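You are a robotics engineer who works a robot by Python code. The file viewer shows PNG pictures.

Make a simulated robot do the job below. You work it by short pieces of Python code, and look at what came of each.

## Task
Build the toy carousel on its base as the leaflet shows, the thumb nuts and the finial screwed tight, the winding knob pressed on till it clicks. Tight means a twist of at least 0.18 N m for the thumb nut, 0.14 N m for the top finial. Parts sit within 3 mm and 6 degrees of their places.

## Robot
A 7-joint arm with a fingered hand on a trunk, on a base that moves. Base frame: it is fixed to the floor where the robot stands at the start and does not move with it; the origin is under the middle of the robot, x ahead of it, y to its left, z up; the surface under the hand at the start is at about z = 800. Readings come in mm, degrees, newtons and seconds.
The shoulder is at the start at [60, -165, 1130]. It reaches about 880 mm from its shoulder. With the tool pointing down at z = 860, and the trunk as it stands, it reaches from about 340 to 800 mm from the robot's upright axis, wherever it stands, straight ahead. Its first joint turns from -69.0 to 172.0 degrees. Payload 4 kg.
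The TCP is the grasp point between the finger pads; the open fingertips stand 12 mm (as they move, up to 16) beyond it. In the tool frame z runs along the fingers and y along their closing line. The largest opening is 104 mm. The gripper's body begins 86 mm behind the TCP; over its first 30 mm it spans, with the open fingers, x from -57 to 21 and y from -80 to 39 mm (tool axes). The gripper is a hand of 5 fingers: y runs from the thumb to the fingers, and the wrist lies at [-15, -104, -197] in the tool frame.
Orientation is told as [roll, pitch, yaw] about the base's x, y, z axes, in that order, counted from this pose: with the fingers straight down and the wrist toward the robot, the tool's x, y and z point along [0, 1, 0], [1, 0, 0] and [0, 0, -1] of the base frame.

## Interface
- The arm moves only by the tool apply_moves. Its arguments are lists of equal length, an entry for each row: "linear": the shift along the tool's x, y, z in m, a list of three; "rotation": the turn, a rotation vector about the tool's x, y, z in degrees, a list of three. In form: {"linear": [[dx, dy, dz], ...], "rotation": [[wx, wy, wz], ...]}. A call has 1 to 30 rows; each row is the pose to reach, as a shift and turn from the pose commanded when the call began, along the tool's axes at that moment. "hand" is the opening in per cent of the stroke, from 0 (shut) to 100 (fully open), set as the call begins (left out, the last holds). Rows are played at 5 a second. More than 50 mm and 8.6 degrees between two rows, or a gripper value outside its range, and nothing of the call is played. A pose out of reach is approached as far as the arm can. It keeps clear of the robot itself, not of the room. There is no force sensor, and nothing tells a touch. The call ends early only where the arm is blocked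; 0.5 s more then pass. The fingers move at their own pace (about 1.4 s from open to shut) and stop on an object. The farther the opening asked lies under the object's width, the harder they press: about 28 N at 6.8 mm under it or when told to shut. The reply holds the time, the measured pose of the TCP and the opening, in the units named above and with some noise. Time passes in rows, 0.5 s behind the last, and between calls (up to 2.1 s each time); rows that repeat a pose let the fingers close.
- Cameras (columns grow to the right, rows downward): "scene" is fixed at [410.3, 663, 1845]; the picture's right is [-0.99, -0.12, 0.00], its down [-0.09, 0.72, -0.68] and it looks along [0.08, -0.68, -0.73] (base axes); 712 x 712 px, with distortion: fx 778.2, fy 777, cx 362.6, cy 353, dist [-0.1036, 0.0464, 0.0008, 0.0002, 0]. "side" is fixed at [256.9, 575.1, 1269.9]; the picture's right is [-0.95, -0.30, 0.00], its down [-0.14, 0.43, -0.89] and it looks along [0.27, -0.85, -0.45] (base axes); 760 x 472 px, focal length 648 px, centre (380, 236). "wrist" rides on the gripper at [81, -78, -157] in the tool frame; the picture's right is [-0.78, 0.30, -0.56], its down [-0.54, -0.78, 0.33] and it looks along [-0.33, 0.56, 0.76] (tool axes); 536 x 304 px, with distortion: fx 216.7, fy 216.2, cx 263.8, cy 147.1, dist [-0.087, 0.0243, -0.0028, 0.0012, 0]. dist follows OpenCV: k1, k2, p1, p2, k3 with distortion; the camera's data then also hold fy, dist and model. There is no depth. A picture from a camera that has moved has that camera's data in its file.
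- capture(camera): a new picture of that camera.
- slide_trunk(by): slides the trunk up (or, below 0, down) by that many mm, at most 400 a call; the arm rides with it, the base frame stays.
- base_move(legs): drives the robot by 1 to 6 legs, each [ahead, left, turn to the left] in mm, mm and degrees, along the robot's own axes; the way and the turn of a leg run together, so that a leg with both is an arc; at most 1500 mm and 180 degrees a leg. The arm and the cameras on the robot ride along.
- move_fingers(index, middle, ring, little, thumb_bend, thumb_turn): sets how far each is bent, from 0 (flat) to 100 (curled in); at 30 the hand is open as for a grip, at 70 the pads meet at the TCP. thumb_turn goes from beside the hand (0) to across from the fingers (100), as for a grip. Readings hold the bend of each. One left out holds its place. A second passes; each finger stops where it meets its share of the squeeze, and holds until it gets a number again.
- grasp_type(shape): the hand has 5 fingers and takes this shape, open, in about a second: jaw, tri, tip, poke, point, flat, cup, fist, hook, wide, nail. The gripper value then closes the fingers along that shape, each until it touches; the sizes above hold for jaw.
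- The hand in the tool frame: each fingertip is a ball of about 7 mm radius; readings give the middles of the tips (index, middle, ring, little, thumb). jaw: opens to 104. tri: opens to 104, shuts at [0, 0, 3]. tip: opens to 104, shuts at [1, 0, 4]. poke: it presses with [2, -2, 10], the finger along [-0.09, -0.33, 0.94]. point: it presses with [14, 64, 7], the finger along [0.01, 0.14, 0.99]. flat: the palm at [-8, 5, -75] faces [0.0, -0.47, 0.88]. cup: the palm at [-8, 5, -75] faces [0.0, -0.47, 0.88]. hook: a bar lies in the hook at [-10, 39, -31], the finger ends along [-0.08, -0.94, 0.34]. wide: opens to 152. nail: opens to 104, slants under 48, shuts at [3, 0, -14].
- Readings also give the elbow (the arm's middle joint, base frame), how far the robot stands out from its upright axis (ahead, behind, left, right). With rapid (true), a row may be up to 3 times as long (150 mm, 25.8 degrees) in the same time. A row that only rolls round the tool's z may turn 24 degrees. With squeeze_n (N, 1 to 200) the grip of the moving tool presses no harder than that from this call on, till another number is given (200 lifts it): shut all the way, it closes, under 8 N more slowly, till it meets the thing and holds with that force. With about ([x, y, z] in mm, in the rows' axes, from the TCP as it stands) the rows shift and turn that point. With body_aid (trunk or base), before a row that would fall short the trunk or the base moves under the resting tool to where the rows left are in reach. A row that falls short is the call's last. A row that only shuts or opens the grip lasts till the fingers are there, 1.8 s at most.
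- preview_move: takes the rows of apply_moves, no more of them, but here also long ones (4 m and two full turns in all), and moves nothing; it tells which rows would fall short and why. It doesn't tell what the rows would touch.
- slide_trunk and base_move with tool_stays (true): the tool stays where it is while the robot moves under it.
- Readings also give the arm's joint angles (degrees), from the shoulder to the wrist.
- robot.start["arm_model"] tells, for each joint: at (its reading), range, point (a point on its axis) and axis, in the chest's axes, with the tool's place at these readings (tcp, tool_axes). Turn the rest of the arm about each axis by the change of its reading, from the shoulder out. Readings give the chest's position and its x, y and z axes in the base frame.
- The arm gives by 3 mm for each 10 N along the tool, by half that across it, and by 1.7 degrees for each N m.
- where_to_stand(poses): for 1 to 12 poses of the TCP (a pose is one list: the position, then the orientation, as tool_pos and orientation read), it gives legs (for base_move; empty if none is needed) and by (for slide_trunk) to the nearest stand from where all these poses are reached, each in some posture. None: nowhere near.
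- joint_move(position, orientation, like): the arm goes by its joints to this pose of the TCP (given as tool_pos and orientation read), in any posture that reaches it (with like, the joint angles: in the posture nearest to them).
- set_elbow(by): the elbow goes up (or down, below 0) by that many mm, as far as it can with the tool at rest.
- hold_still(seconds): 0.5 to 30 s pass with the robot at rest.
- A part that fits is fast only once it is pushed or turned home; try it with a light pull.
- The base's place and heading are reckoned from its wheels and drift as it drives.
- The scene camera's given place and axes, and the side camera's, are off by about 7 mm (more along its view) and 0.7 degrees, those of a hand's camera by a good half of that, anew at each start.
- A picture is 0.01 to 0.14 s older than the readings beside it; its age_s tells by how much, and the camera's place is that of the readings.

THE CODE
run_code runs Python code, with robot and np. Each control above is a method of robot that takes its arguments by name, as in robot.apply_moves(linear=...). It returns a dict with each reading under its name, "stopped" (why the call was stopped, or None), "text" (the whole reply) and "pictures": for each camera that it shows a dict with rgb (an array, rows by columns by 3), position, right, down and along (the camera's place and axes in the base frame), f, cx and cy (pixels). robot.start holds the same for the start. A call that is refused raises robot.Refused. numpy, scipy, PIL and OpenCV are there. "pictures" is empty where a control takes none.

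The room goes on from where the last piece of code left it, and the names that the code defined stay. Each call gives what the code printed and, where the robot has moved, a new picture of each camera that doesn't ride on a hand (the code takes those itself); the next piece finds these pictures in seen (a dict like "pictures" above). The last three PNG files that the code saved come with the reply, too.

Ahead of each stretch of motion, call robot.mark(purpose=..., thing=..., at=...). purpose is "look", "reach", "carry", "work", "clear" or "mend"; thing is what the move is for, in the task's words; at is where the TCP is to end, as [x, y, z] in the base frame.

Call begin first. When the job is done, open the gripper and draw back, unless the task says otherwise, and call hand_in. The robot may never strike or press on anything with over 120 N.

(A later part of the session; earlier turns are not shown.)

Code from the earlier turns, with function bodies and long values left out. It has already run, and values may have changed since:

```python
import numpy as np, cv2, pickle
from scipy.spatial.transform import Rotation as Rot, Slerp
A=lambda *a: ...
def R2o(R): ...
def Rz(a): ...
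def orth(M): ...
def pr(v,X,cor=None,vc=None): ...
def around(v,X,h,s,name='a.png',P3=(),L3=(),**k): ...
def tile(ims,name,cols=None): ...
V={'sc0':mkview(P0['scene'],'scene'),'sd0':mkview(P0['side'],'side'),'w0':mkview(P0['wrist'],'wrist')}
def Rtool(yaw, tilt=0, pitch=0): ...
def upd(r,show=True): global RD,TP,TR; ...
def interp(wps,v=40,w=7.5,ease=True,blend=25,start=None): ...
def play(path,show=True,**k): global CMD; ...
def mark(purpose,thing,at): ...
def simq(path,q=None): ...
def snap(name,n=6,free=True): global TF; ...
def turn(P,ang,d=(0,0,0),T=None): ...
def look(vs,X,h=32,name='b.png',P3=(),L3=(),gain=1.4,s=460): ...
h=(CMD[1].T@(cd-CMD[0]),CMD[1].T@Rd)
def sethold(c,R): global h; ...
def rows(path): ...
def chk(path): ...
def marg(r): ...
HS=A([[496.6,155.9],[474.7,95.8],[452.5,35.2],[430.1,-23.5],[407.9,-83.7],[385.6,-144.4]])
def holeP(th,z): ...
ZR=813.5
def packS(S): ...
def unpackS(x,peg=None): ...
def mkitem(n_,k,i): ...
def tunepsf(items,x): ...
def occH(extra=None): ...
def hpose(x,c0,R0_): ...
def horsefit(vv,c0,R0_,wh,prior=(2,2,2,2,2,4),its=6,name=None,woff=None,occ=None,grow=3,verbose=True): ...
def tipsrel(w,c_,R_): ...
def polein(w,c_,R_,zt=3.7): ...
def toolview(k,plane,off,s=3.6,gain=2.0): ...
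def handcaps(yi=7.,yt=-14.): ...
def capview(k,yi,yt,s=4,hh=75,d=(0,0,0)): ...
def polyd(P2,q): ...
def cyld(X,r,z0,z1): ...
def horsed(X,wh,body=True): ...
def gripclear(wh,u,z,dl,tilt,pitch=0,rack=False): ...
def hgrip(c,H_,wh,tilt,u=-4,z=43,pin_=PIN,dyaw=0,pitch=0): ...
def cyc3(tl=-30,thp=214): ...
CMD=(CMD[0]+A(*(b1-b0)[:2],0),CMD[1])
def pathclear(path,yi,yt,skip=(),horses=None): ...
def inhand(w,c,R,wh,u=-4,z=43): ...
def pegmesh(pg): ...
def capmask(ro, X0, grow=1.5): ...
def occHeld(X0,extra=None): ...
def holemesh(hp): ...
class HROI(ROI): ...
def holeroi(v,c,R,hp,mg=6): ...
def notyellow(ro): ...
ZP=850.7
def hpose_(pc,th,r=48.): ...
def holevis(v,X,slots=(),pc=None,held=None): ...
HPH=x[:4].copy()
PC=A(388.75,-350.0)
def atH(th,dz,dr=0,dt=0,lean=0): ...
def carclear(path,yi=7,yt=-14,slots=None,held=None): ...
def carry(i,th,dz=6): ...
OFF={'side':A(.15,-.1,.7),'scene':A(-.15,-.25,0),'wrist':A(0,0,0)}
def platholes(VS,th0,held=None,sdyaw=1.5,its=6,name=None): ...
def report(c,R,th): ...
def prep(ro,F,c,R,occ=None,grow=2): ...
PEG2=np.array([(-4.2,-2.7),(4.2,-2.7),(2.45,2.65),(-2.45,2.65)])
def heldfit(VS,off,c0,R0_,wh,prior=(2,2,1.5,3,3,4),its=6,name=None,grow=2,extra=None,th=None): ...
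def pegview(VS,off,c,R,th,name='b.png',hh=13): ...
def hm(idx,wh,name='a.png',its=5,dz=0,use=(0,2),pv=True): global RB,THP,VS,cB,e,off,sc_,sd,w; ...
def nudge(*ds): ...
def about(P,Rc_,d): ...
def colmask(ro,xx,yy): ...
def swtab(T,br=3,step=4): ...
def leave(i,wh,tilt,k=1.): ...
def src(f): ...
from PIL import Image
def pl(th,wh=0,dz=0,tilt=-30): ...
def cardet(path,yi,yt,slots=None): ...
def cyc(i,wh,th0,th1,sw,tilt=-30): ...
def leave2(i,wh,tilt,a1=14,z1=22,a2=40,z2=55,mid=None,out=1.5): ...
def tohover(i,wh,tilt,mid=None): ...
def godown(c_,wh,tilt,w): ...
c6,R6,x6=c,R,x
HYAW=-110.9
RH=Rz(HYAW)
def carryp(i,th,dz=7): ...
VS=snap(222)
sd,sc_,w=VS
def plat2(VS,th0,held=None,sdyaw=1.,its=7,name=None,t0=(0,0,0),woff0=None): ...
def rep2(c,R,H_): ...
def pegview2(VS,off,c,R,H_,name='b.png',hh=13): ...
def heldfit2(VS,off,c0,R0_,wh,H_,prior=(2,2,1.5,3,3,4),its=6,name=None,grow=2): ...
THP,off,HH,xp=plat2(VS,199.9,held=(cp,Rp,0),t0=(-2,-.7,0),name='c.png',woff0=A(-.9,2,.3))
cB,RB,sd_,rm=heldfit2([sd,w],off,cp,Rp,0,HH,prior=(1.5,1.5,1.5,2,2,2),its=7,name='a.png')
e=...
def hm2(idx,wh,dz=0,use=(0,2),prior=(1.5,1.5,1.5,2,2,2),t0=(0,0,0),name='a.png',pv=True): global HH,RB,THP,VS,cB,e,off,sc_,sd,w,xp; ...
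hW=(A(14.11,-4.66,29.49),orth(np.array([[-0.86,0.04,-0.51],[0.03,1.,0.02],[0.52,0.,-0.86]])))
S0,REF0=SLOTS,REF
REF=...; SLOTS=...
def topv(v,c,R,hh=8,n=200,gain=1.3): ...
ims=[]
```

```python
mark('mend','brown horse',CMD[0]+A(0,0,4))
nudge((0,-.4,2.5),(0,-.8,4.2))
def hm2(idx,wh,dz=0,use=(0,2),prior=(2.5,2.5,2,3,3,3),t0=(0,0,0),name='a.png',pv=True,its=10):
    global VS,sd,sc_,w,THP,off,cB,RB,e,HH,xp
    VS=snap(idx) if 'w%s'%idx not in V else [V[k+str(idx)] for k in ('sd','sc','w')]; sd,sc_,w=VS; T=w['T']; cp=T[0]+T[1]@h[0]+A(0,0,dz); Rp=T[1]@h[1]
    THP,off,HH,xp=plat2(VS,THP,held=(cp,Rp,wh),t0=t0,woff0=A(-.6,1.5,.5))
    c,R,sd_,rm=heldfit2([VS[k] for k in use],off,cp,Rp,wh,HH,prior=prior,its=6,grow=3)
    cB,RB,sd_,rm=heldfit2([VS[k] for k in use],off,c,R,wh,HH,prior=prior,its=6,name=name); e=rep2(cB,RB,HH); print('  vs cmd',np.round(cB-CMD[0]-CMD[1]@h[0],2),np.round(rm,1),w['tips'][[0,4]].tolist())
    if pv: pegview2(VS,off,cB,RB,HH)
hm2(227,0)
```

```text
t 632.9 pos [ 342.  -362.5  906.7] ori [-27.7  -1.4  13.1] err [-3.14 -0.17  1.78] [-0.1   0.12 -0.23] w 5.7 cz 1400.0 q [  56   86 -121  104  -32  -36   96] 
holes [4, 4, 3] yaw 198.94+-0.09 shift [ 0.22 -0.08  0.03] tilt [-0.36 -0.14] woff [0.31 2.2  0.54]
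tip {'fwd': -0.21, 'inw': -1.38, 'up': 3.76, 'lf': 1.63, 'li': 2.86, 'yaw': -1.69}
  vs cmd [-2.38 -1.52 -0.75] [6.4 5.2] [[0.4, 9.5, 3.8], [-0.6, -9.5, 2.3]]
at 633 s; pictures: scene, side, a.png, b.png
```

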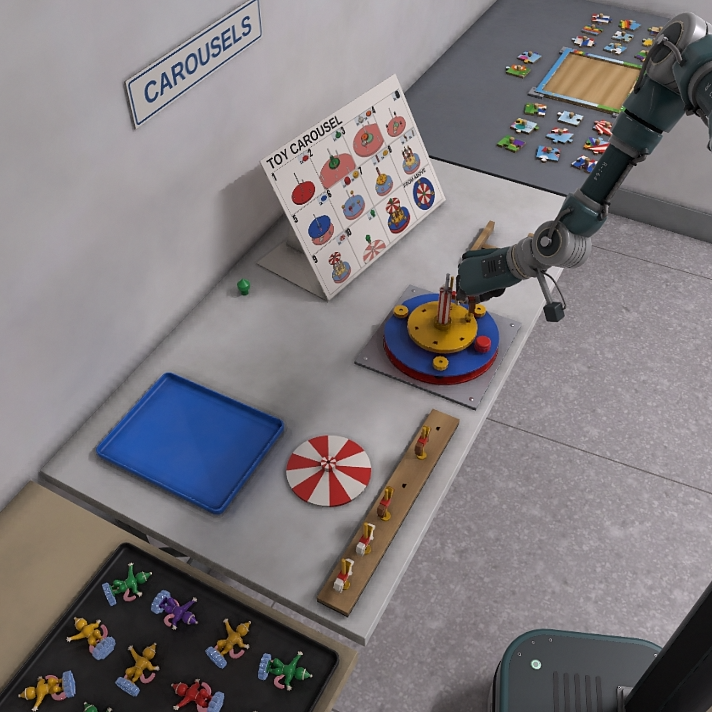

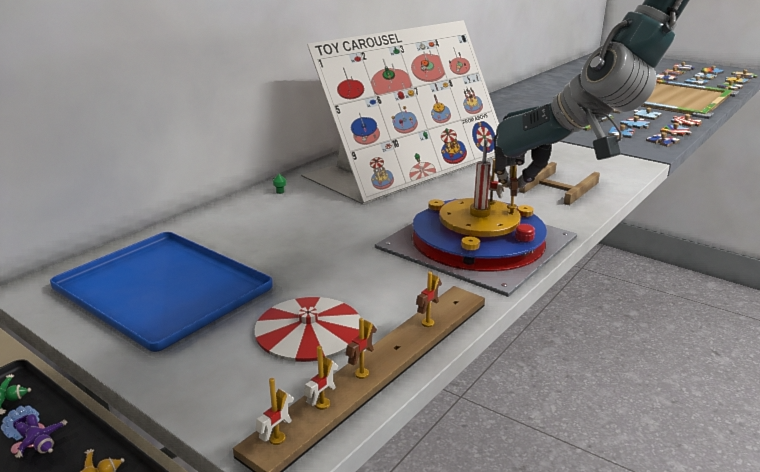

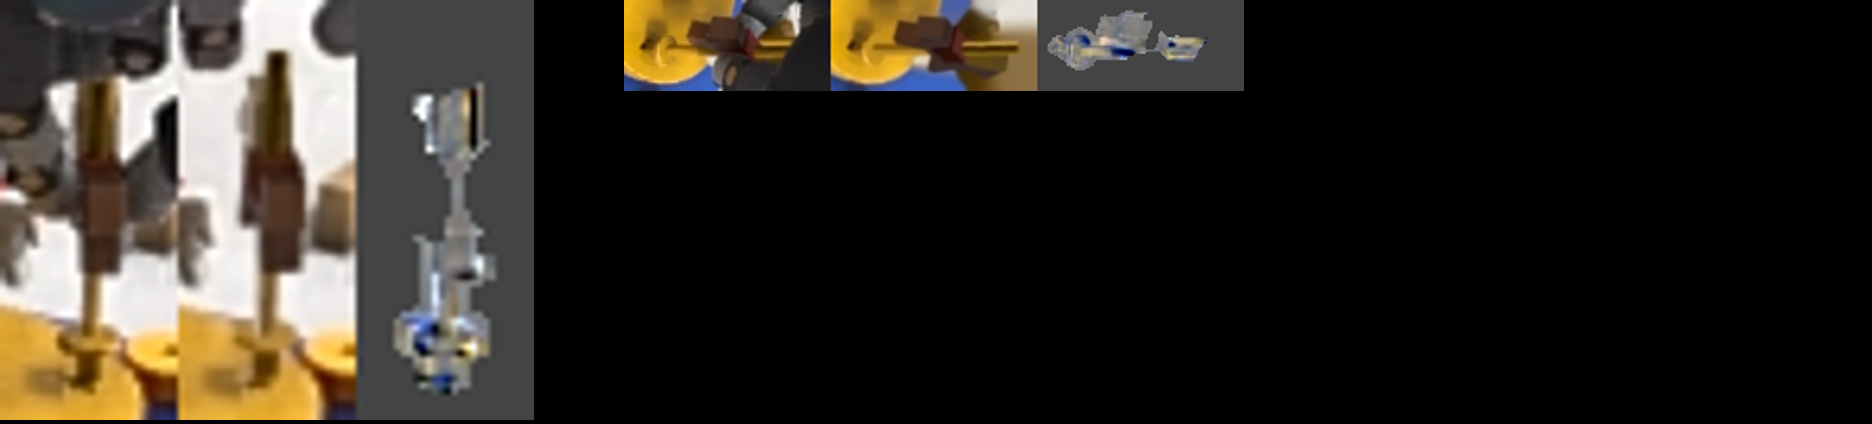

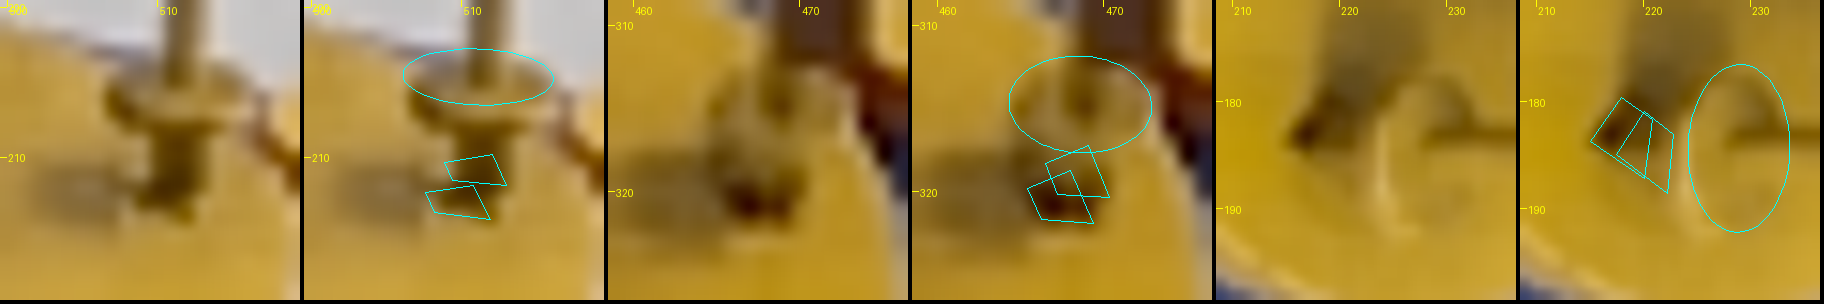

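```python
sethold(cB,RB); nudge((-.1,1.6,-.3)); hm2(228,0)
```

```text
t 633.6 pos [ 344.3 -362.1  905.9] ori [-27.7  -1.4  13.1] err [-2.33 -0.38  1.28] [-0.1   0.12 -0.23] w 5.7 cz 1400.0 q [  56   86 -121  104  -32  -36   95] 
holes [4, 4, 3] yaw 198.83+-0.09 shift [0.21 0.07 0.1 ] tilt [-0.36 -0.24] woff [0.69 1.43 0.34]
tip {'fwd': -0.49, 'inw': 0.25, 'up': 2.79, 'lf': 2.2, 'li': 2.38, 'yaw': -5.66}
  vs cmd [-0.1   0.31 -0.62] [5.1 4.4] [[0.4, 9.5, 3.8], [-0.6, -9.5, 2.3]]
at 634 s; pictures: scene, side, a.png, b.png
```

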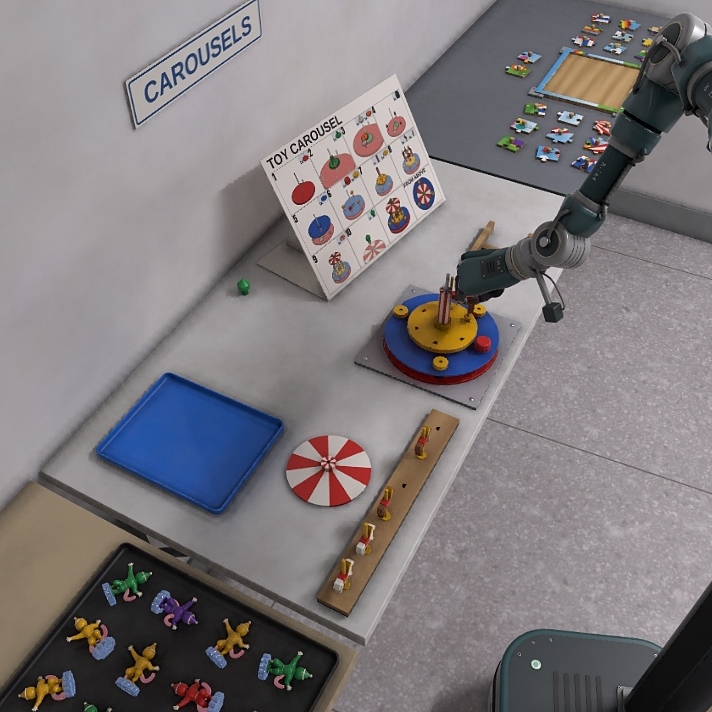

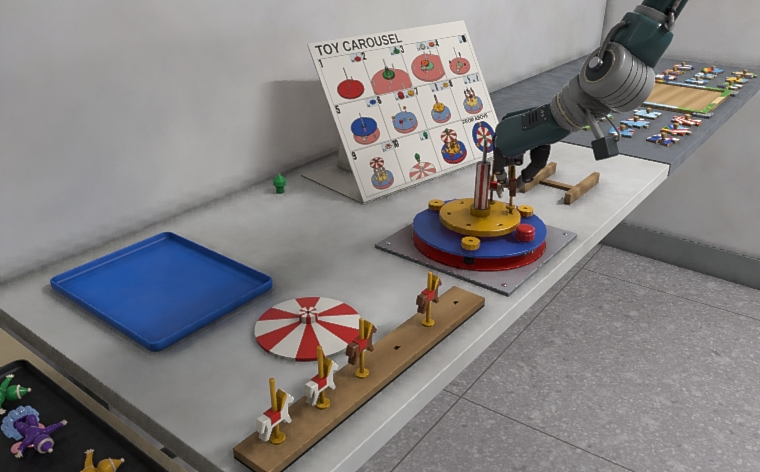

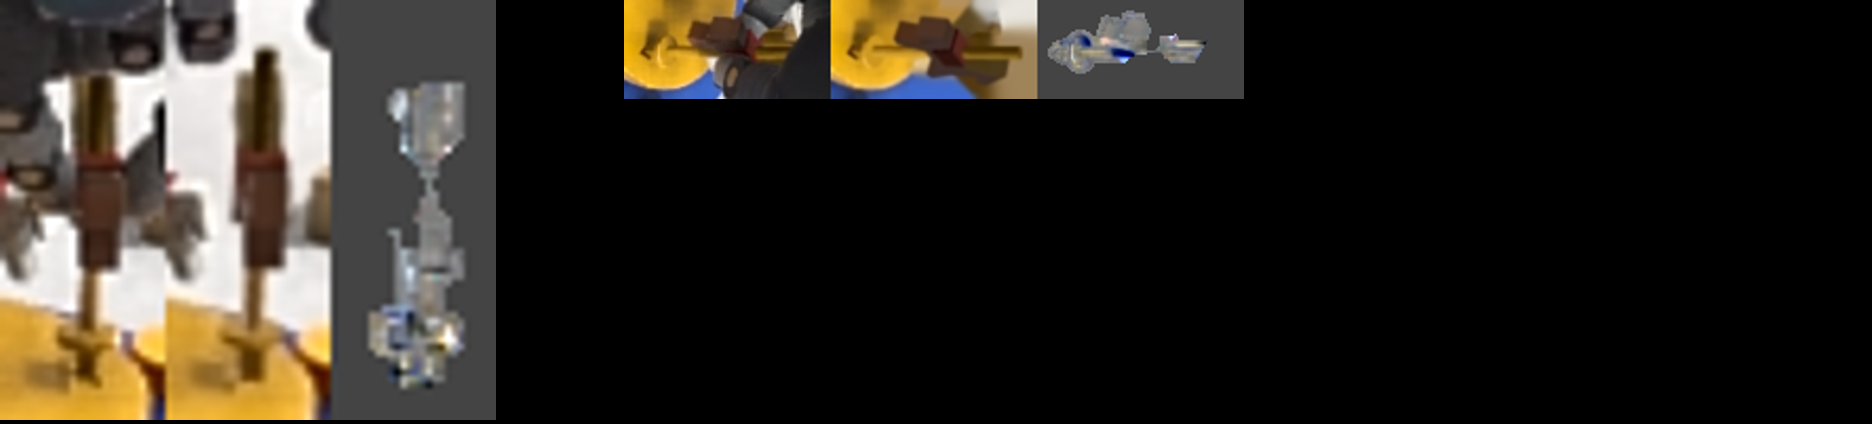

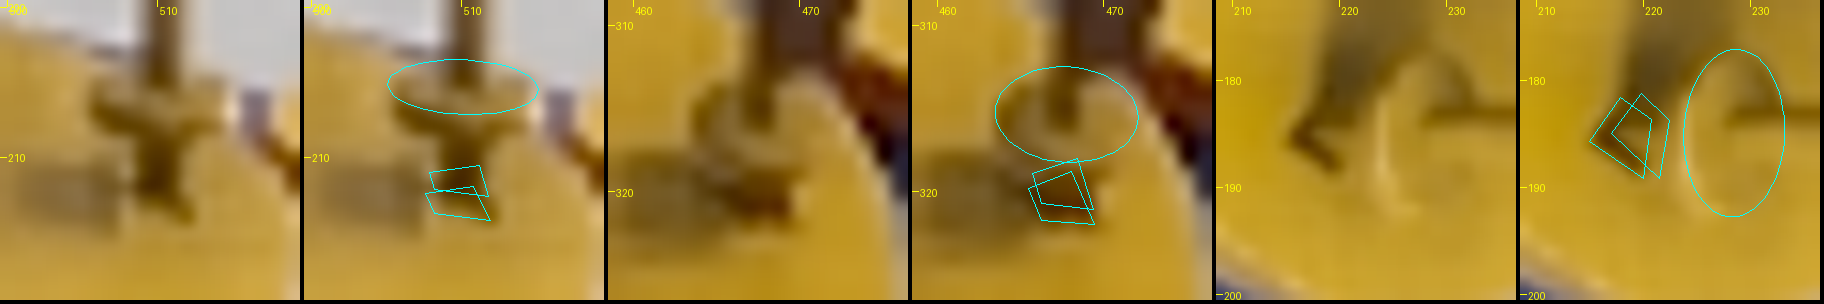

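```python
for y0 in (-4,0,5):
    c,R=cB,Rz(y0)@RB
    for k in range(2): c,R,sd_,rm=heldfit2([sd,w],off,c,R,0,HH,prior=(2.5,2.5,2,3,3,5),its=6)
    print(y0,np.round(rm,2),end=' '); rep2(c,R,HH)
for use in ((0,),(2,)):
    c,R=cB,RB
    for k in range(2): c,R,sd_,rm=heldfit2([VS[j] for j in use],off,c,R,0,HH,prior=(1,1,.3,2,2,5),its=6)
    print(use,np.round(rm,2),np.round(sd_,2),end=' '); rep2(c,R,HH)
print(R2o(CMD[1]))
```

```text
-4 [5.24 4.31] tip {'fwd': -0.82, 'inw': 0.25, 'up': 2.81, 'lf': 2.53, 'li': 2.3, 'yaw': -5.63}
0 [5.31 4.34] tip {'fwd': -0.69, 'inw': 0.26, 'up': 2.8, 'lf': 2.42, 'li': 2.28, 'yaw': -5.69}
5 [5.17 4.34] tip {'fwd': -0.72, 'inw': 0.24, 'up': 2.81, 'lf': 2.37, 'li': 2.32, 'yaw': -5.73}
(0,) [5.14] [0.07 0.29 0.16 0.14 0.27 0.26] tip {'fwd': -2.45, 'inw': 0.01, 'up': 2.95, 'lf': 2.99, 'li': 2.85, 'yaw': -6.43}
(2,) [4.37] [0.18 0.2  0.21 0.22 0.18 0.39] tip {'fwd': 1.06, 'inw': 1.38, 'up': 2.67, 'lf': 0.66, 'li': 0.85, 'yaw': -6.54}
[-27.63  -1.54  13.32]
at 634 s; pictures: none, as the robot has not moved
```

```python
sethold(cB,RB); T=atH(THP,2.4,0,0,2); print(np.round(T[0]-CMD[0],2)); p=interp([T],v=4,w=3); play(p); hm2(229,0)
```

```text
[-1.36  1.41 -0.25]
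t 634.6 pos [ 343.1 -362.   905.7] ori [-29.7  -1.3  19.2] err [-2.17 -1.69  1.34] [-0.1   0.4   0.18] w 5.7 cz 1400.0 q [  55   86 -121  103  -40  -34   97] 
holes [4, 4, 3] yaw 198.42+-0.08 shift [0.06 0.1  0.15] tilt [-0.13 -0.12] woff [-0.83  1.98  2.18]
tip {'fwd': -0.22, 'inw': -0.43, 'up': 1.91, 'lf': 0.13, 'li': 2.45, 'yaw': 0.94}
  vs cmd [-0.48  0.48 -0.48] [5.9 4.7] [[0.4, 9.5, 3.8], [-0.6, -9.5, 2.3]]
at 635 s; pictures: scene, side, a.png, b.png
```

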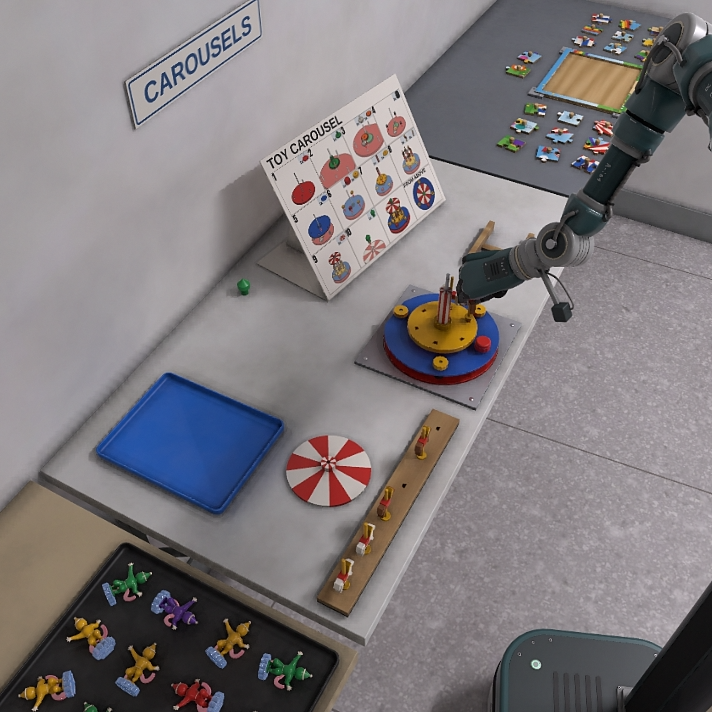

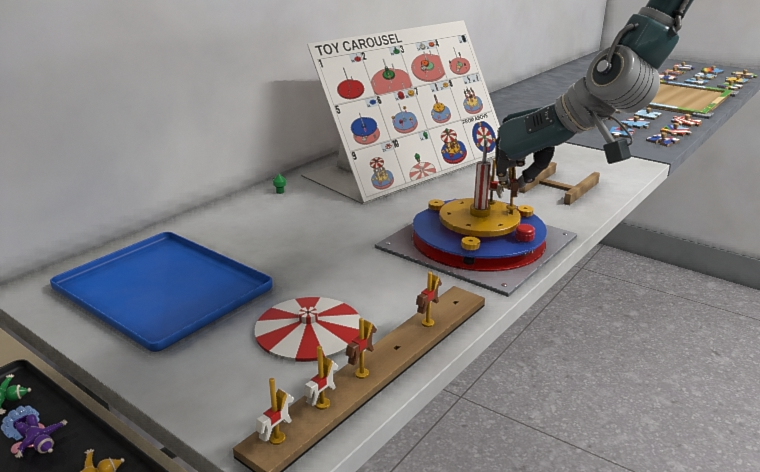

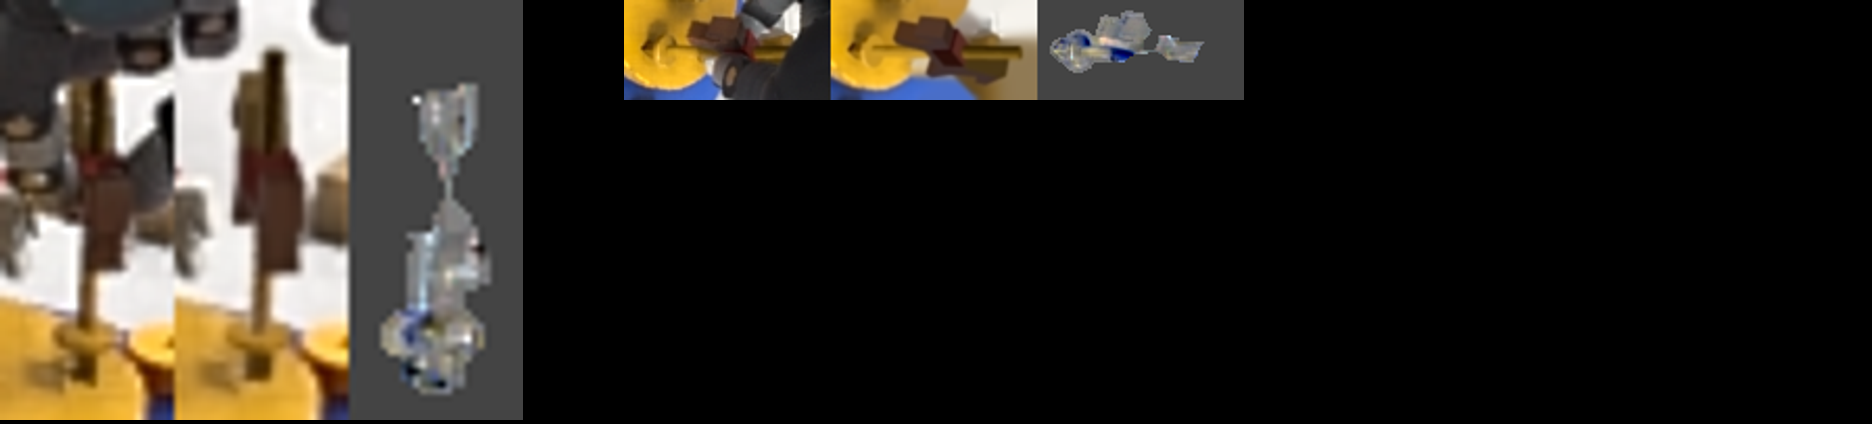

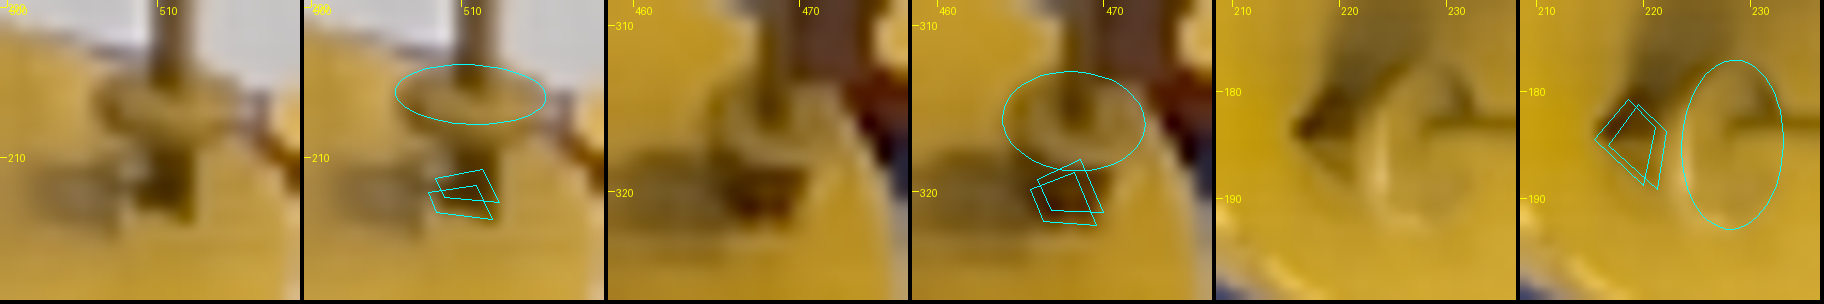

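```python
def trunk(dz):
    global CMD
    r=robot.slide_trunk(by=float(dz)); CMD=(CMD[0]+A(0,0,dz),CMD[1]); upd(r)
sethold(cB,RB); nudge((.1,.6,0)); mark('work','brown horse',CMD[0]+A(0,0,-10.5)); trunk(-4.5); hm2(230,0)
```

```text
t 635.2 pos [ 343.9 -360.3  906.4] ori [-29.7  -1.4  18.9] err [-1.97 -0.09  2.04] [-0.07  0.31 -0.12] w 5.7 cz 1400.0 q [  55   86 -121  103  -39  -34   97] 
t 635.9 pos [ 343.9 -361.4  901.5] ori [-29.6  -1.4  18.9] err [-1.97 -1.19  1.64] [ 0.02  0.34 -0.12] w 5.7 cz 1395.7 q [  55   86 -120  103  -39  -34   97] 
holes [4, 4, 3] yaw 198.68+-0.09 shift [0.16 0.1  0.06] tilt [-0.33 -0.24] woff [-0.42  1.7   1.4 ]
tip {'fwd': 0.61, 'inw': 0.08, 'up': -2.11, 'lf': -0.39, 'li': 3.22, 'yaw': 0.04}
  vs cmd [ 0.39 -0.83  0.19] [6.  4.4] [[0.4, 9.5, 3.8], [-0.6, -9.5, 2.3]]
at 636 s; pictures: scene, side, a.png, b.png
```

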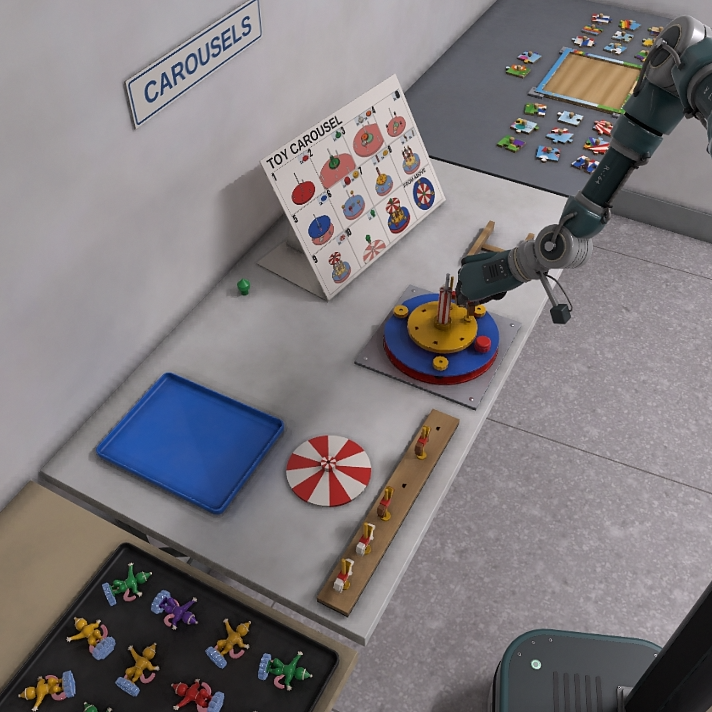

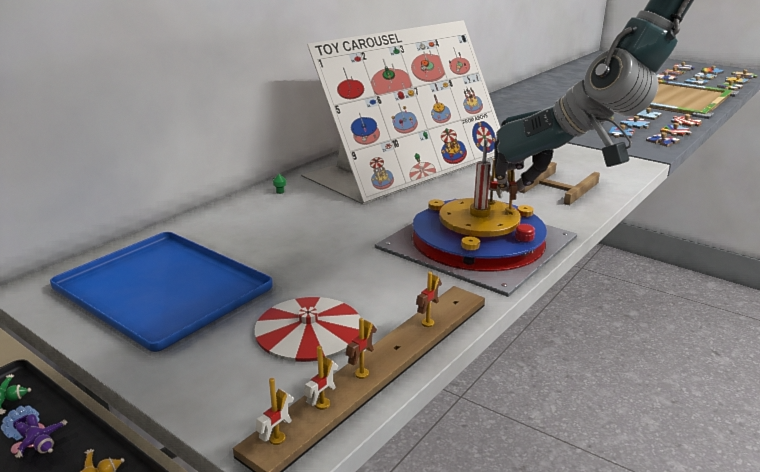

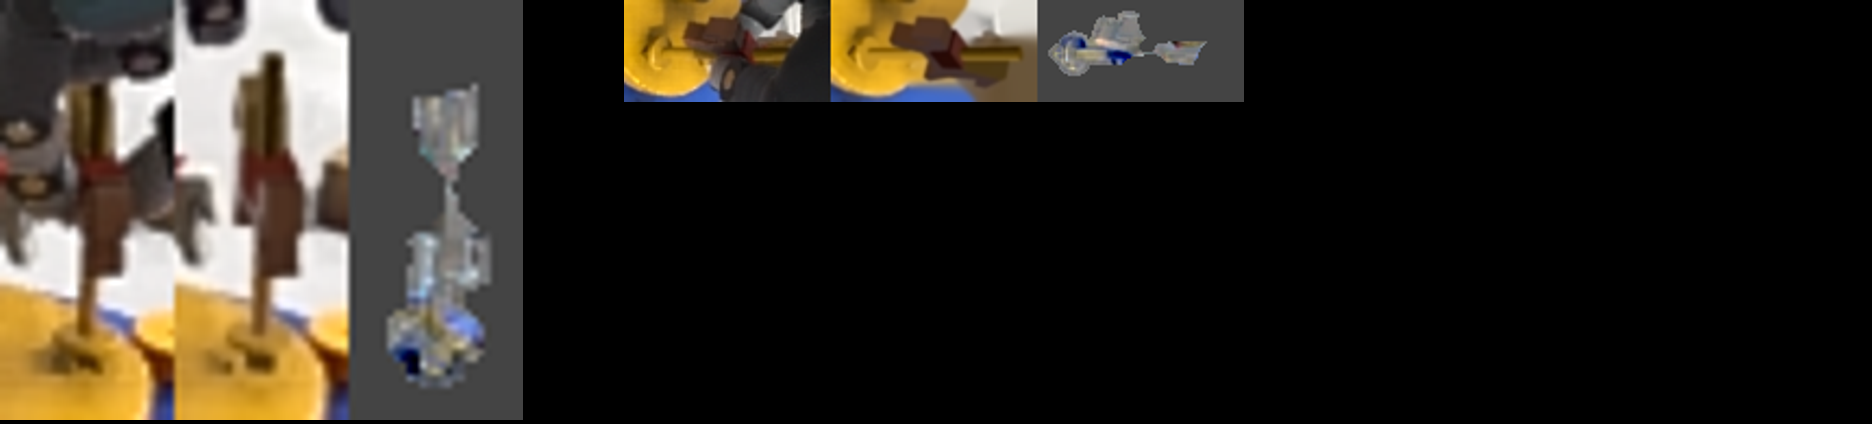

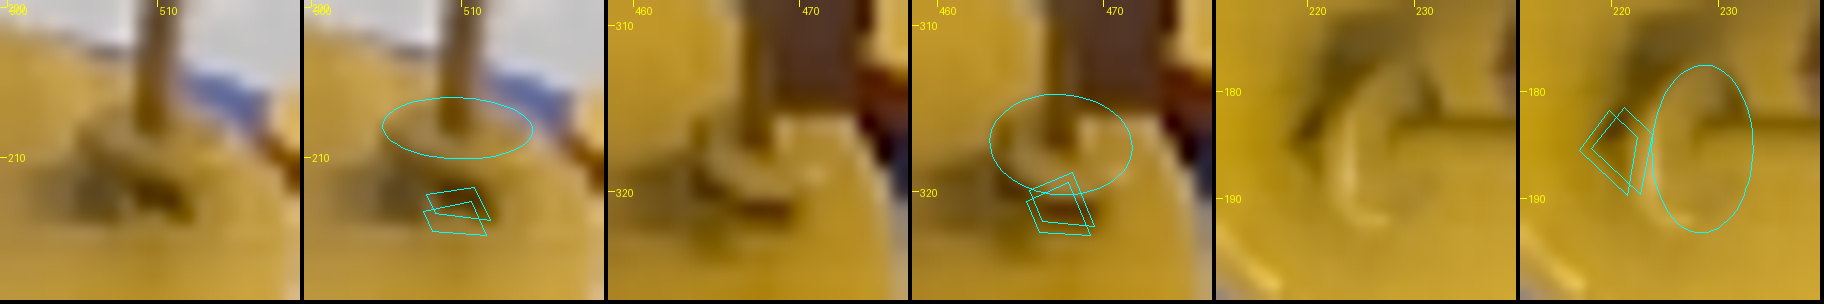

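```python
sethold(cB,RB); p=[atH(THP,-3,0,.4,1.6),atH(THP,-5,.2,.4,.8),atH(THP,-7.2,.3,.4,.3),atH(THP,-9,.3,.4,.3)]; chk(p); play(p); hm2(231,0,dz=-1)
```

```text
t 636.9 pos [ 341.2 -361.8  894.5] ori [-29.5  -3.8  19. ] err [-1.99 -0.6   1.11] [-0.16  0.41  0.02] w 5.7 cz 1395.8 q [  53   85 -121  101  -46  -37  105] 
holes [4, 4, 3] yaw 198.46+-0.09 shift [-0.14 -0.01  0.12] tilt [-1.46 -0.77] woff [-2.21  2.08  2.75]
tip {'fwd': -2.1, 'inw': 0.07, 'up': -7.77, 'lf': 1.17, 'li': 2.07, 'yaw': 2.7}
  vs cmd [-0.35  2.58 -0.  ] [6.2 4.4] [[0.4, 9.5, 3.8], [-0.6, -9.5, 2.3]]
at 637 s; pictures: scene, side, a.png, b.png
```

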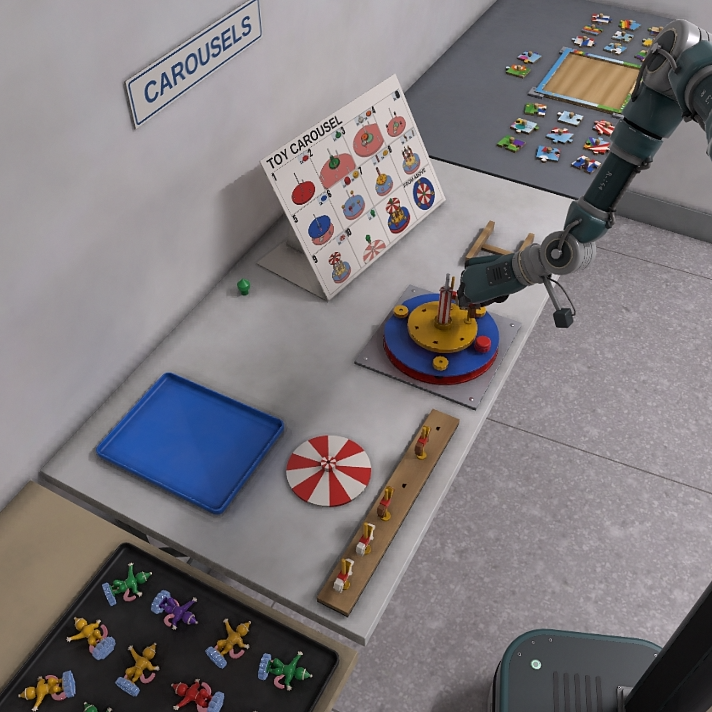

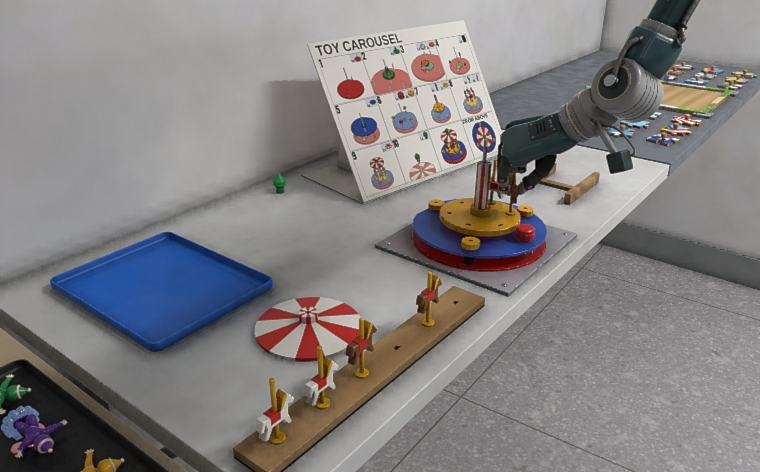

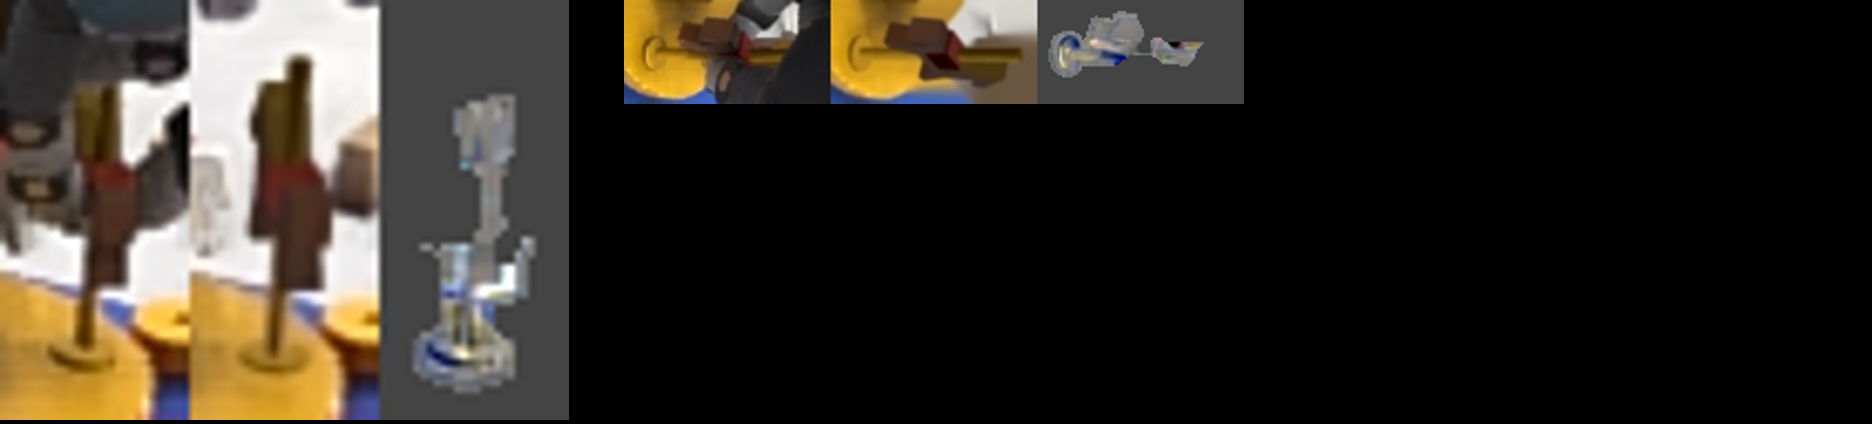

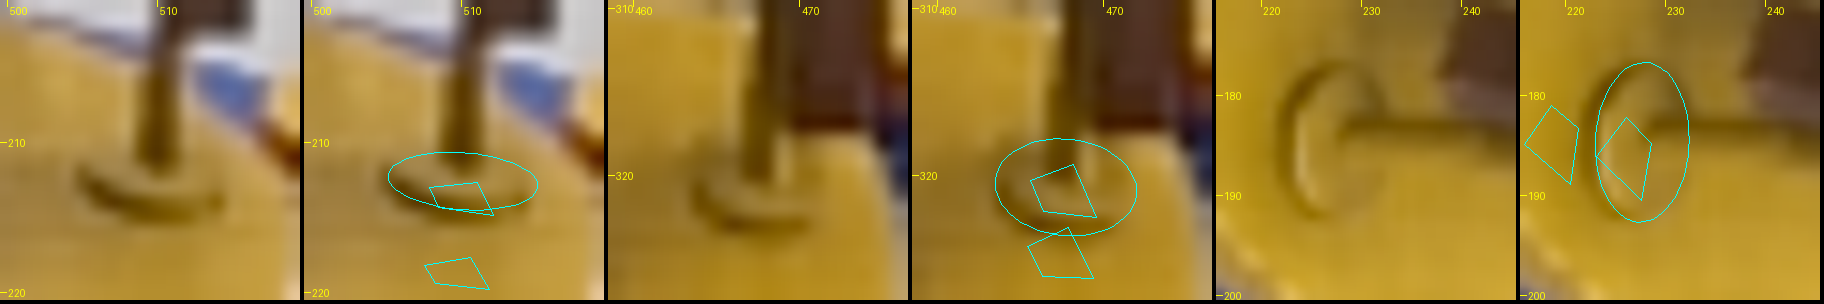

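```python
def dragp(a_end,lag=5.,dz=1.3,step=6.):
    PD=PC+A(1.2,.3); T0=(CMD[0]+A(0,0,dz),CMD[1]); P0=T0[0]+T0[1]@A(.5,0,3); out=[]
    def f(a,l):
        P=turn(PD,a,T=(P0,np.eye(3)))[0]; R=Rz(a-l)@T0[1]; return (P-R@A(.5,0,3),R)
    As=np.r_[1.5,4,np.linspace(8,a_end+lag-3,int(np.ceil((a_end+lag-11)/step))+1),a_end+lag-.8,a_end+lag]
    out=[f(a,min(lag,a*.6)) for a in As]+[f(a_end+lag*.5,lag*.5)]; l=f(a_end,0); return out+[(l[0]-A(0,0,.3),l[1])]
p=dragp(52); print(len(p),marg(simq(p))); print(robot.preview_move(**rows(p))['text']); print(carclear(p,9.5,-9.5,slots=[]))
```

```text
15 (array([99, 61,  5, 44, 22, 66,  1]), np.float64(6.84), array([  68,   76, -142,   67, -142,  -48,  171]))
every row is in reach
fingertips at the last pose, as now bent (base frame): [[373.0, -385.0, 892.0], [347.0, -392.0, 951.0], [356.0, -399.0, 964.0], [362.0, -404.0, 975.0], [366.0, -403.0, 893.0]]
[11, 10, 9, 9, 9, 9, 9, 9, 9, 9, 9, 9, 9, 10, 11]
at 637 s; pictures: scene, side
```

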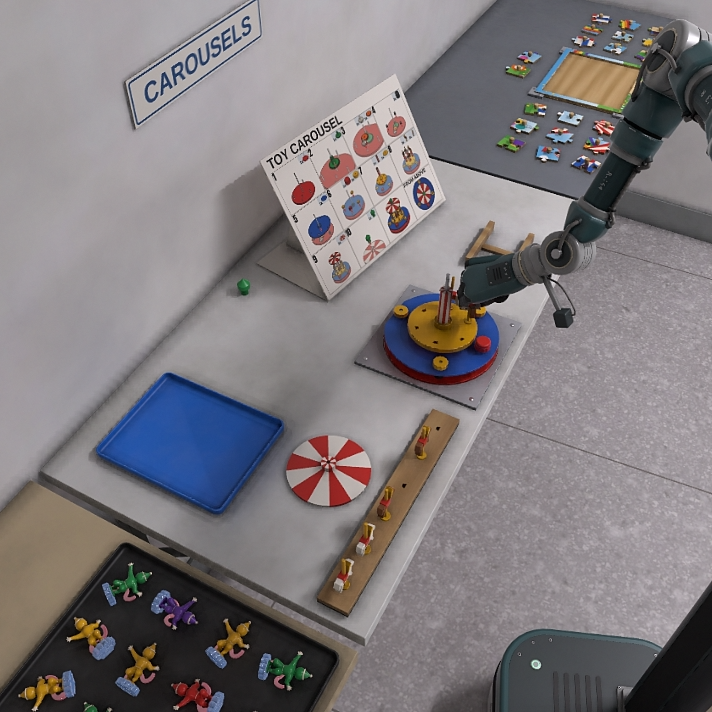

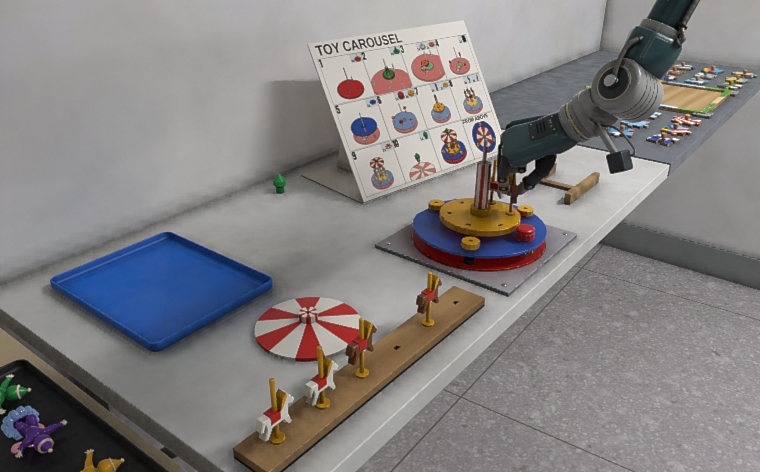

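```python
p=dragp(50.5); chk(p); mark('work','platform',p[-1][0]); play(p)
SLOTS=[(THP+50.5+60,1)]; THP=THP+50.5; REF={}
VS=snap(232); sd,sc_,w=VS
THP,off,HH,xp=plat2(VS,THP,held=(holeP(THP,ZP),Rz(THP+90),0),sdyaw=4,its=9,woff0=A(-.6,1.5,.5),name='a.png')
SLOTS=[(THP+60,1)]
c,R=HH
for k in range(2): c,R,sd_,rm=heldfit2([w],off,c,R,0,HH,prior=(1,1,.7,4,4,4),its=6,name='c.png')
rep2(c,R,HH); look(VS,holeP(THP,880),55,'b.png')
```

```text
t 640.3 pos [ 368.2 -393.5  894.3] ori [-29.6  -4.   69.4] err [-0.88 -0.4  -0.09] [-0.27 -0.03 -0.09] w 4.7 cz 1391.5 q [  75   78 -147   70 -142  -46  172] 
holes [4, 4, 3] yaw 243.68+-0.16 shift [-0.42 -0.54 -0.03] tilt [-0.53 -1.32] woff [ 0.59 -3.16 -0.55]
tip {'fwd': -1.26, 'inw': -2.52, 'up': -10.07, 'lf': -2.43, 'li': 4.7, 'yaw': 11.79}
at 640 s; pictures: scene, side, a.png, c.png, b.png
```

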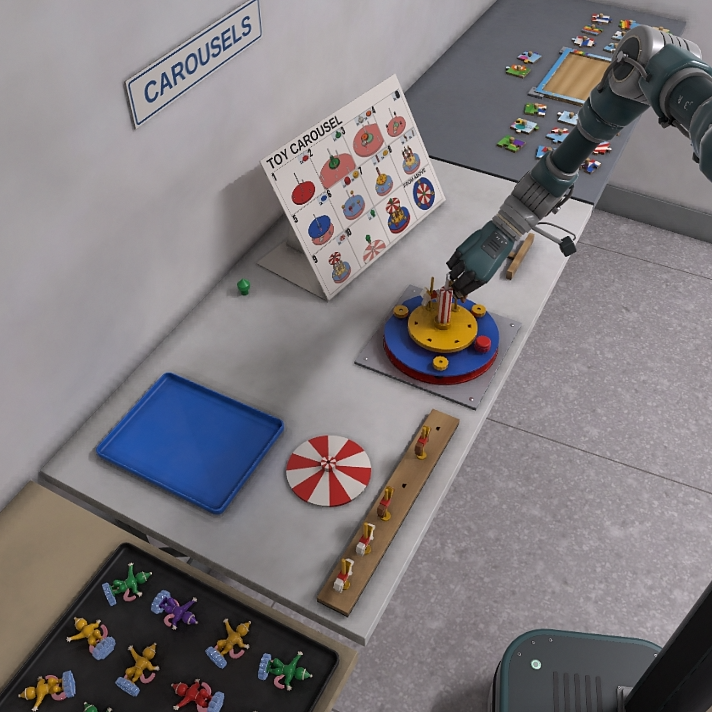

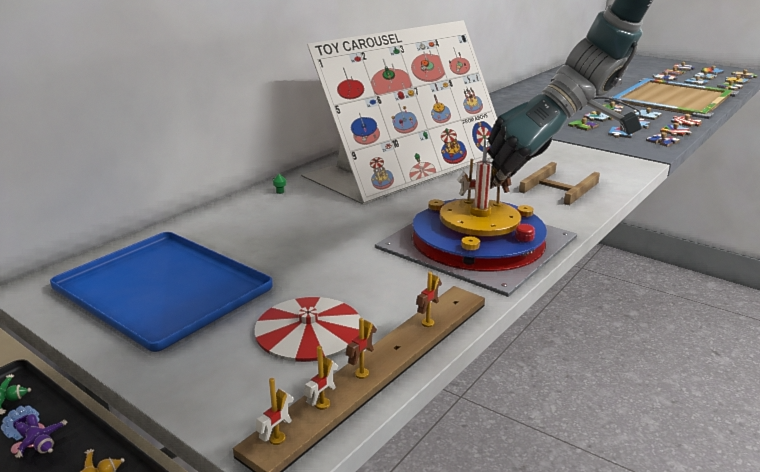

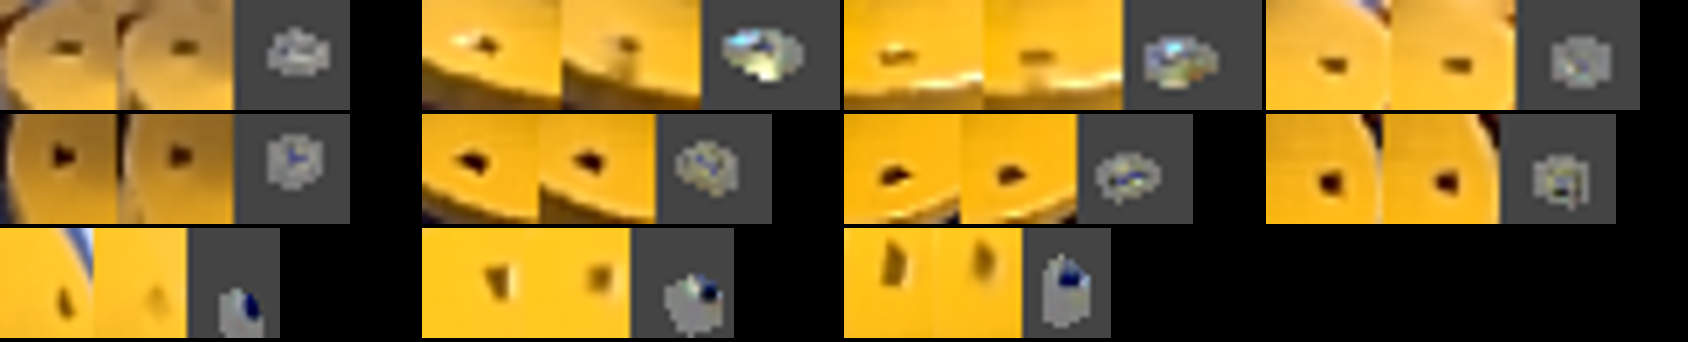

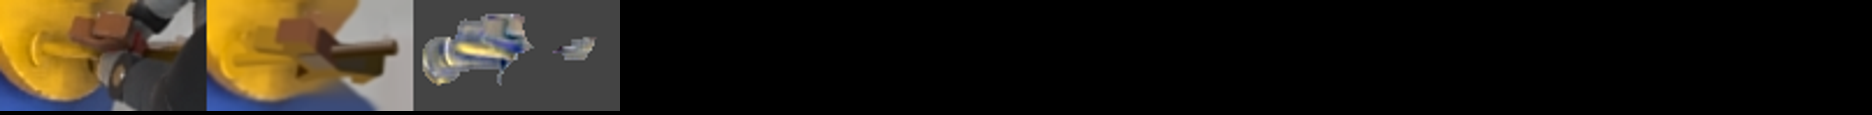

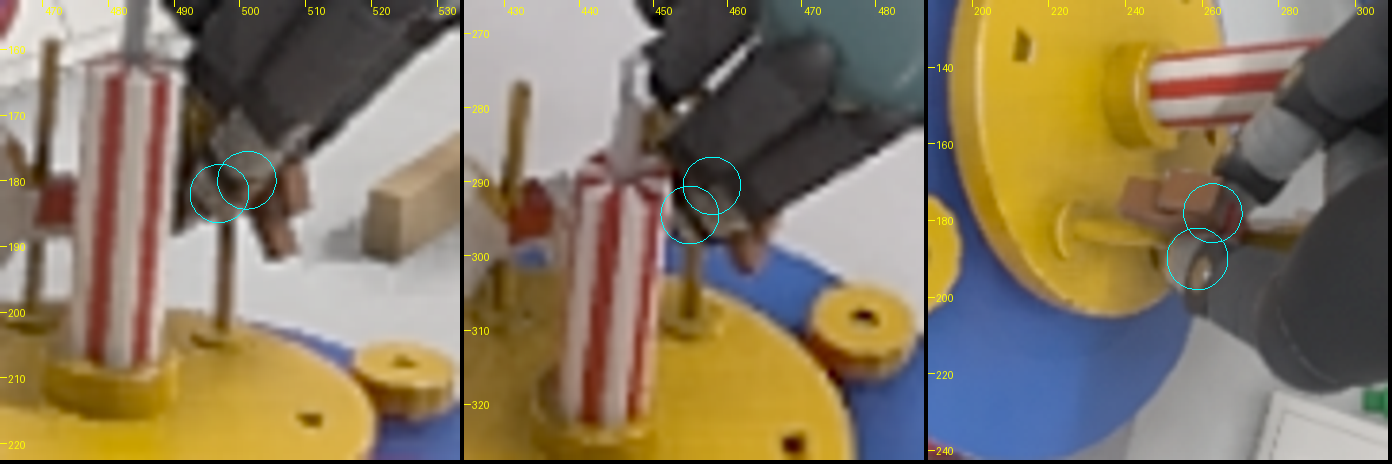

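```python
THP,off,HH,xp=plat2(VS,THP,held=(holeP(THP,ZP),Rz(THP+90),0),sdyaw=1,its=7,woff0=A(-.6,1.5,.5))
c,R=HH; R=R@Rot.from_euler('y',3,degrees=True).as_matrix()
for k in range(2): c,R,sd_,rm=heldfit2([w],off,c,R,0,HH,prior=(.7,.7,.5,4,4,4),its=6,name='c.png')
rep2(c,R,HH); print(rm,w['tips'][[0,4]])
SLOTS=[(THP+60,1),(THP,0)]
def leave2(i,wh,tilt,a1=14,z1=22,a2=40,z2=55,mid=None,out=1.5):
    ch,Rh=hpose_(A(*PC,ZP),SLOTS[-1][0]); o1=(CMD[0]+Rh@A(0,-out,.5),CMD[1]); o2=turn(PC,-a1,A(0,0,z1)+Rh@A(0,-2,0),o1); o3=turn(PC,-a2,A(0,0,z2)+Rh@A(-3,-4,0),o1)
    G=hgrip(A(*HS[i],ZR),HYAW,wh,tilt); Hv=(G[0]-26*G[1][:,2],G[1]); up_=hgrip(A(*HS[i],ZR+(62 if wh==0 else 74))+14*A(.35,.94,0),-108,wh,tilt)
    mid=mid or (A(325,-270,962),Rtool(12,tilt)); wp=[o2,o3,mid]
    if i<4: wp.append(((mid[0]+up_[0])/2*A(1,1,0)+A(-8,0,950),Rtool(-10,tilt)))
    return o1,interp(wp+[up_,Hv],v=38,w=8,blend=12,start=o1),G
o1,p,G=leave2(1,1,-30,14,20,36,45,out=0); print(len(p),carclear([o1]+p,17,-18.2)); print(marg(simq([o1]+p))); print(robot.preview_move(**rows([o1]+p))['text'][:300])
```

```text
holes [4, 4, 3] yaw 243.57+-0.08 shift [-0.46 -0.05  0.27] tilt [-0.46 -1.37] woff [0.46 1.32 1.04]
tip {'fwd': -1.63, 'inw': -2.89, 'up': -8.6, 'lf': 6.39, 'li': 6.22, 'yaw': 9.69}
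[np.float64(4.699891470166177)] [[ 1.6  5.7  2.8]
 [ 1.8 -6.9  2.1]]
21 [2, 5, 7, 7, 9, 14, 23, 49, 81, 105, 111, 97, 71, 55, 54, 71, 49, 37, 37, 30, 12, 12]
(array([81, 25,  0, 16, 23, 12,  0]), np.float64(2.12), array([  58,    2, -109,   68,   32,  -96,   95]))
every row is in reach
fingertips at the last pose, as now bent (base frame): [[488.0, 109.0, 865.0], [489.0, 132.0, 925.0], [483.0, 123.0, 938.0], [479.0, 117.0, 949.0], [476.0, 113.0, 867.0]]
at 640 s; pictures: scene, side, c.png
```

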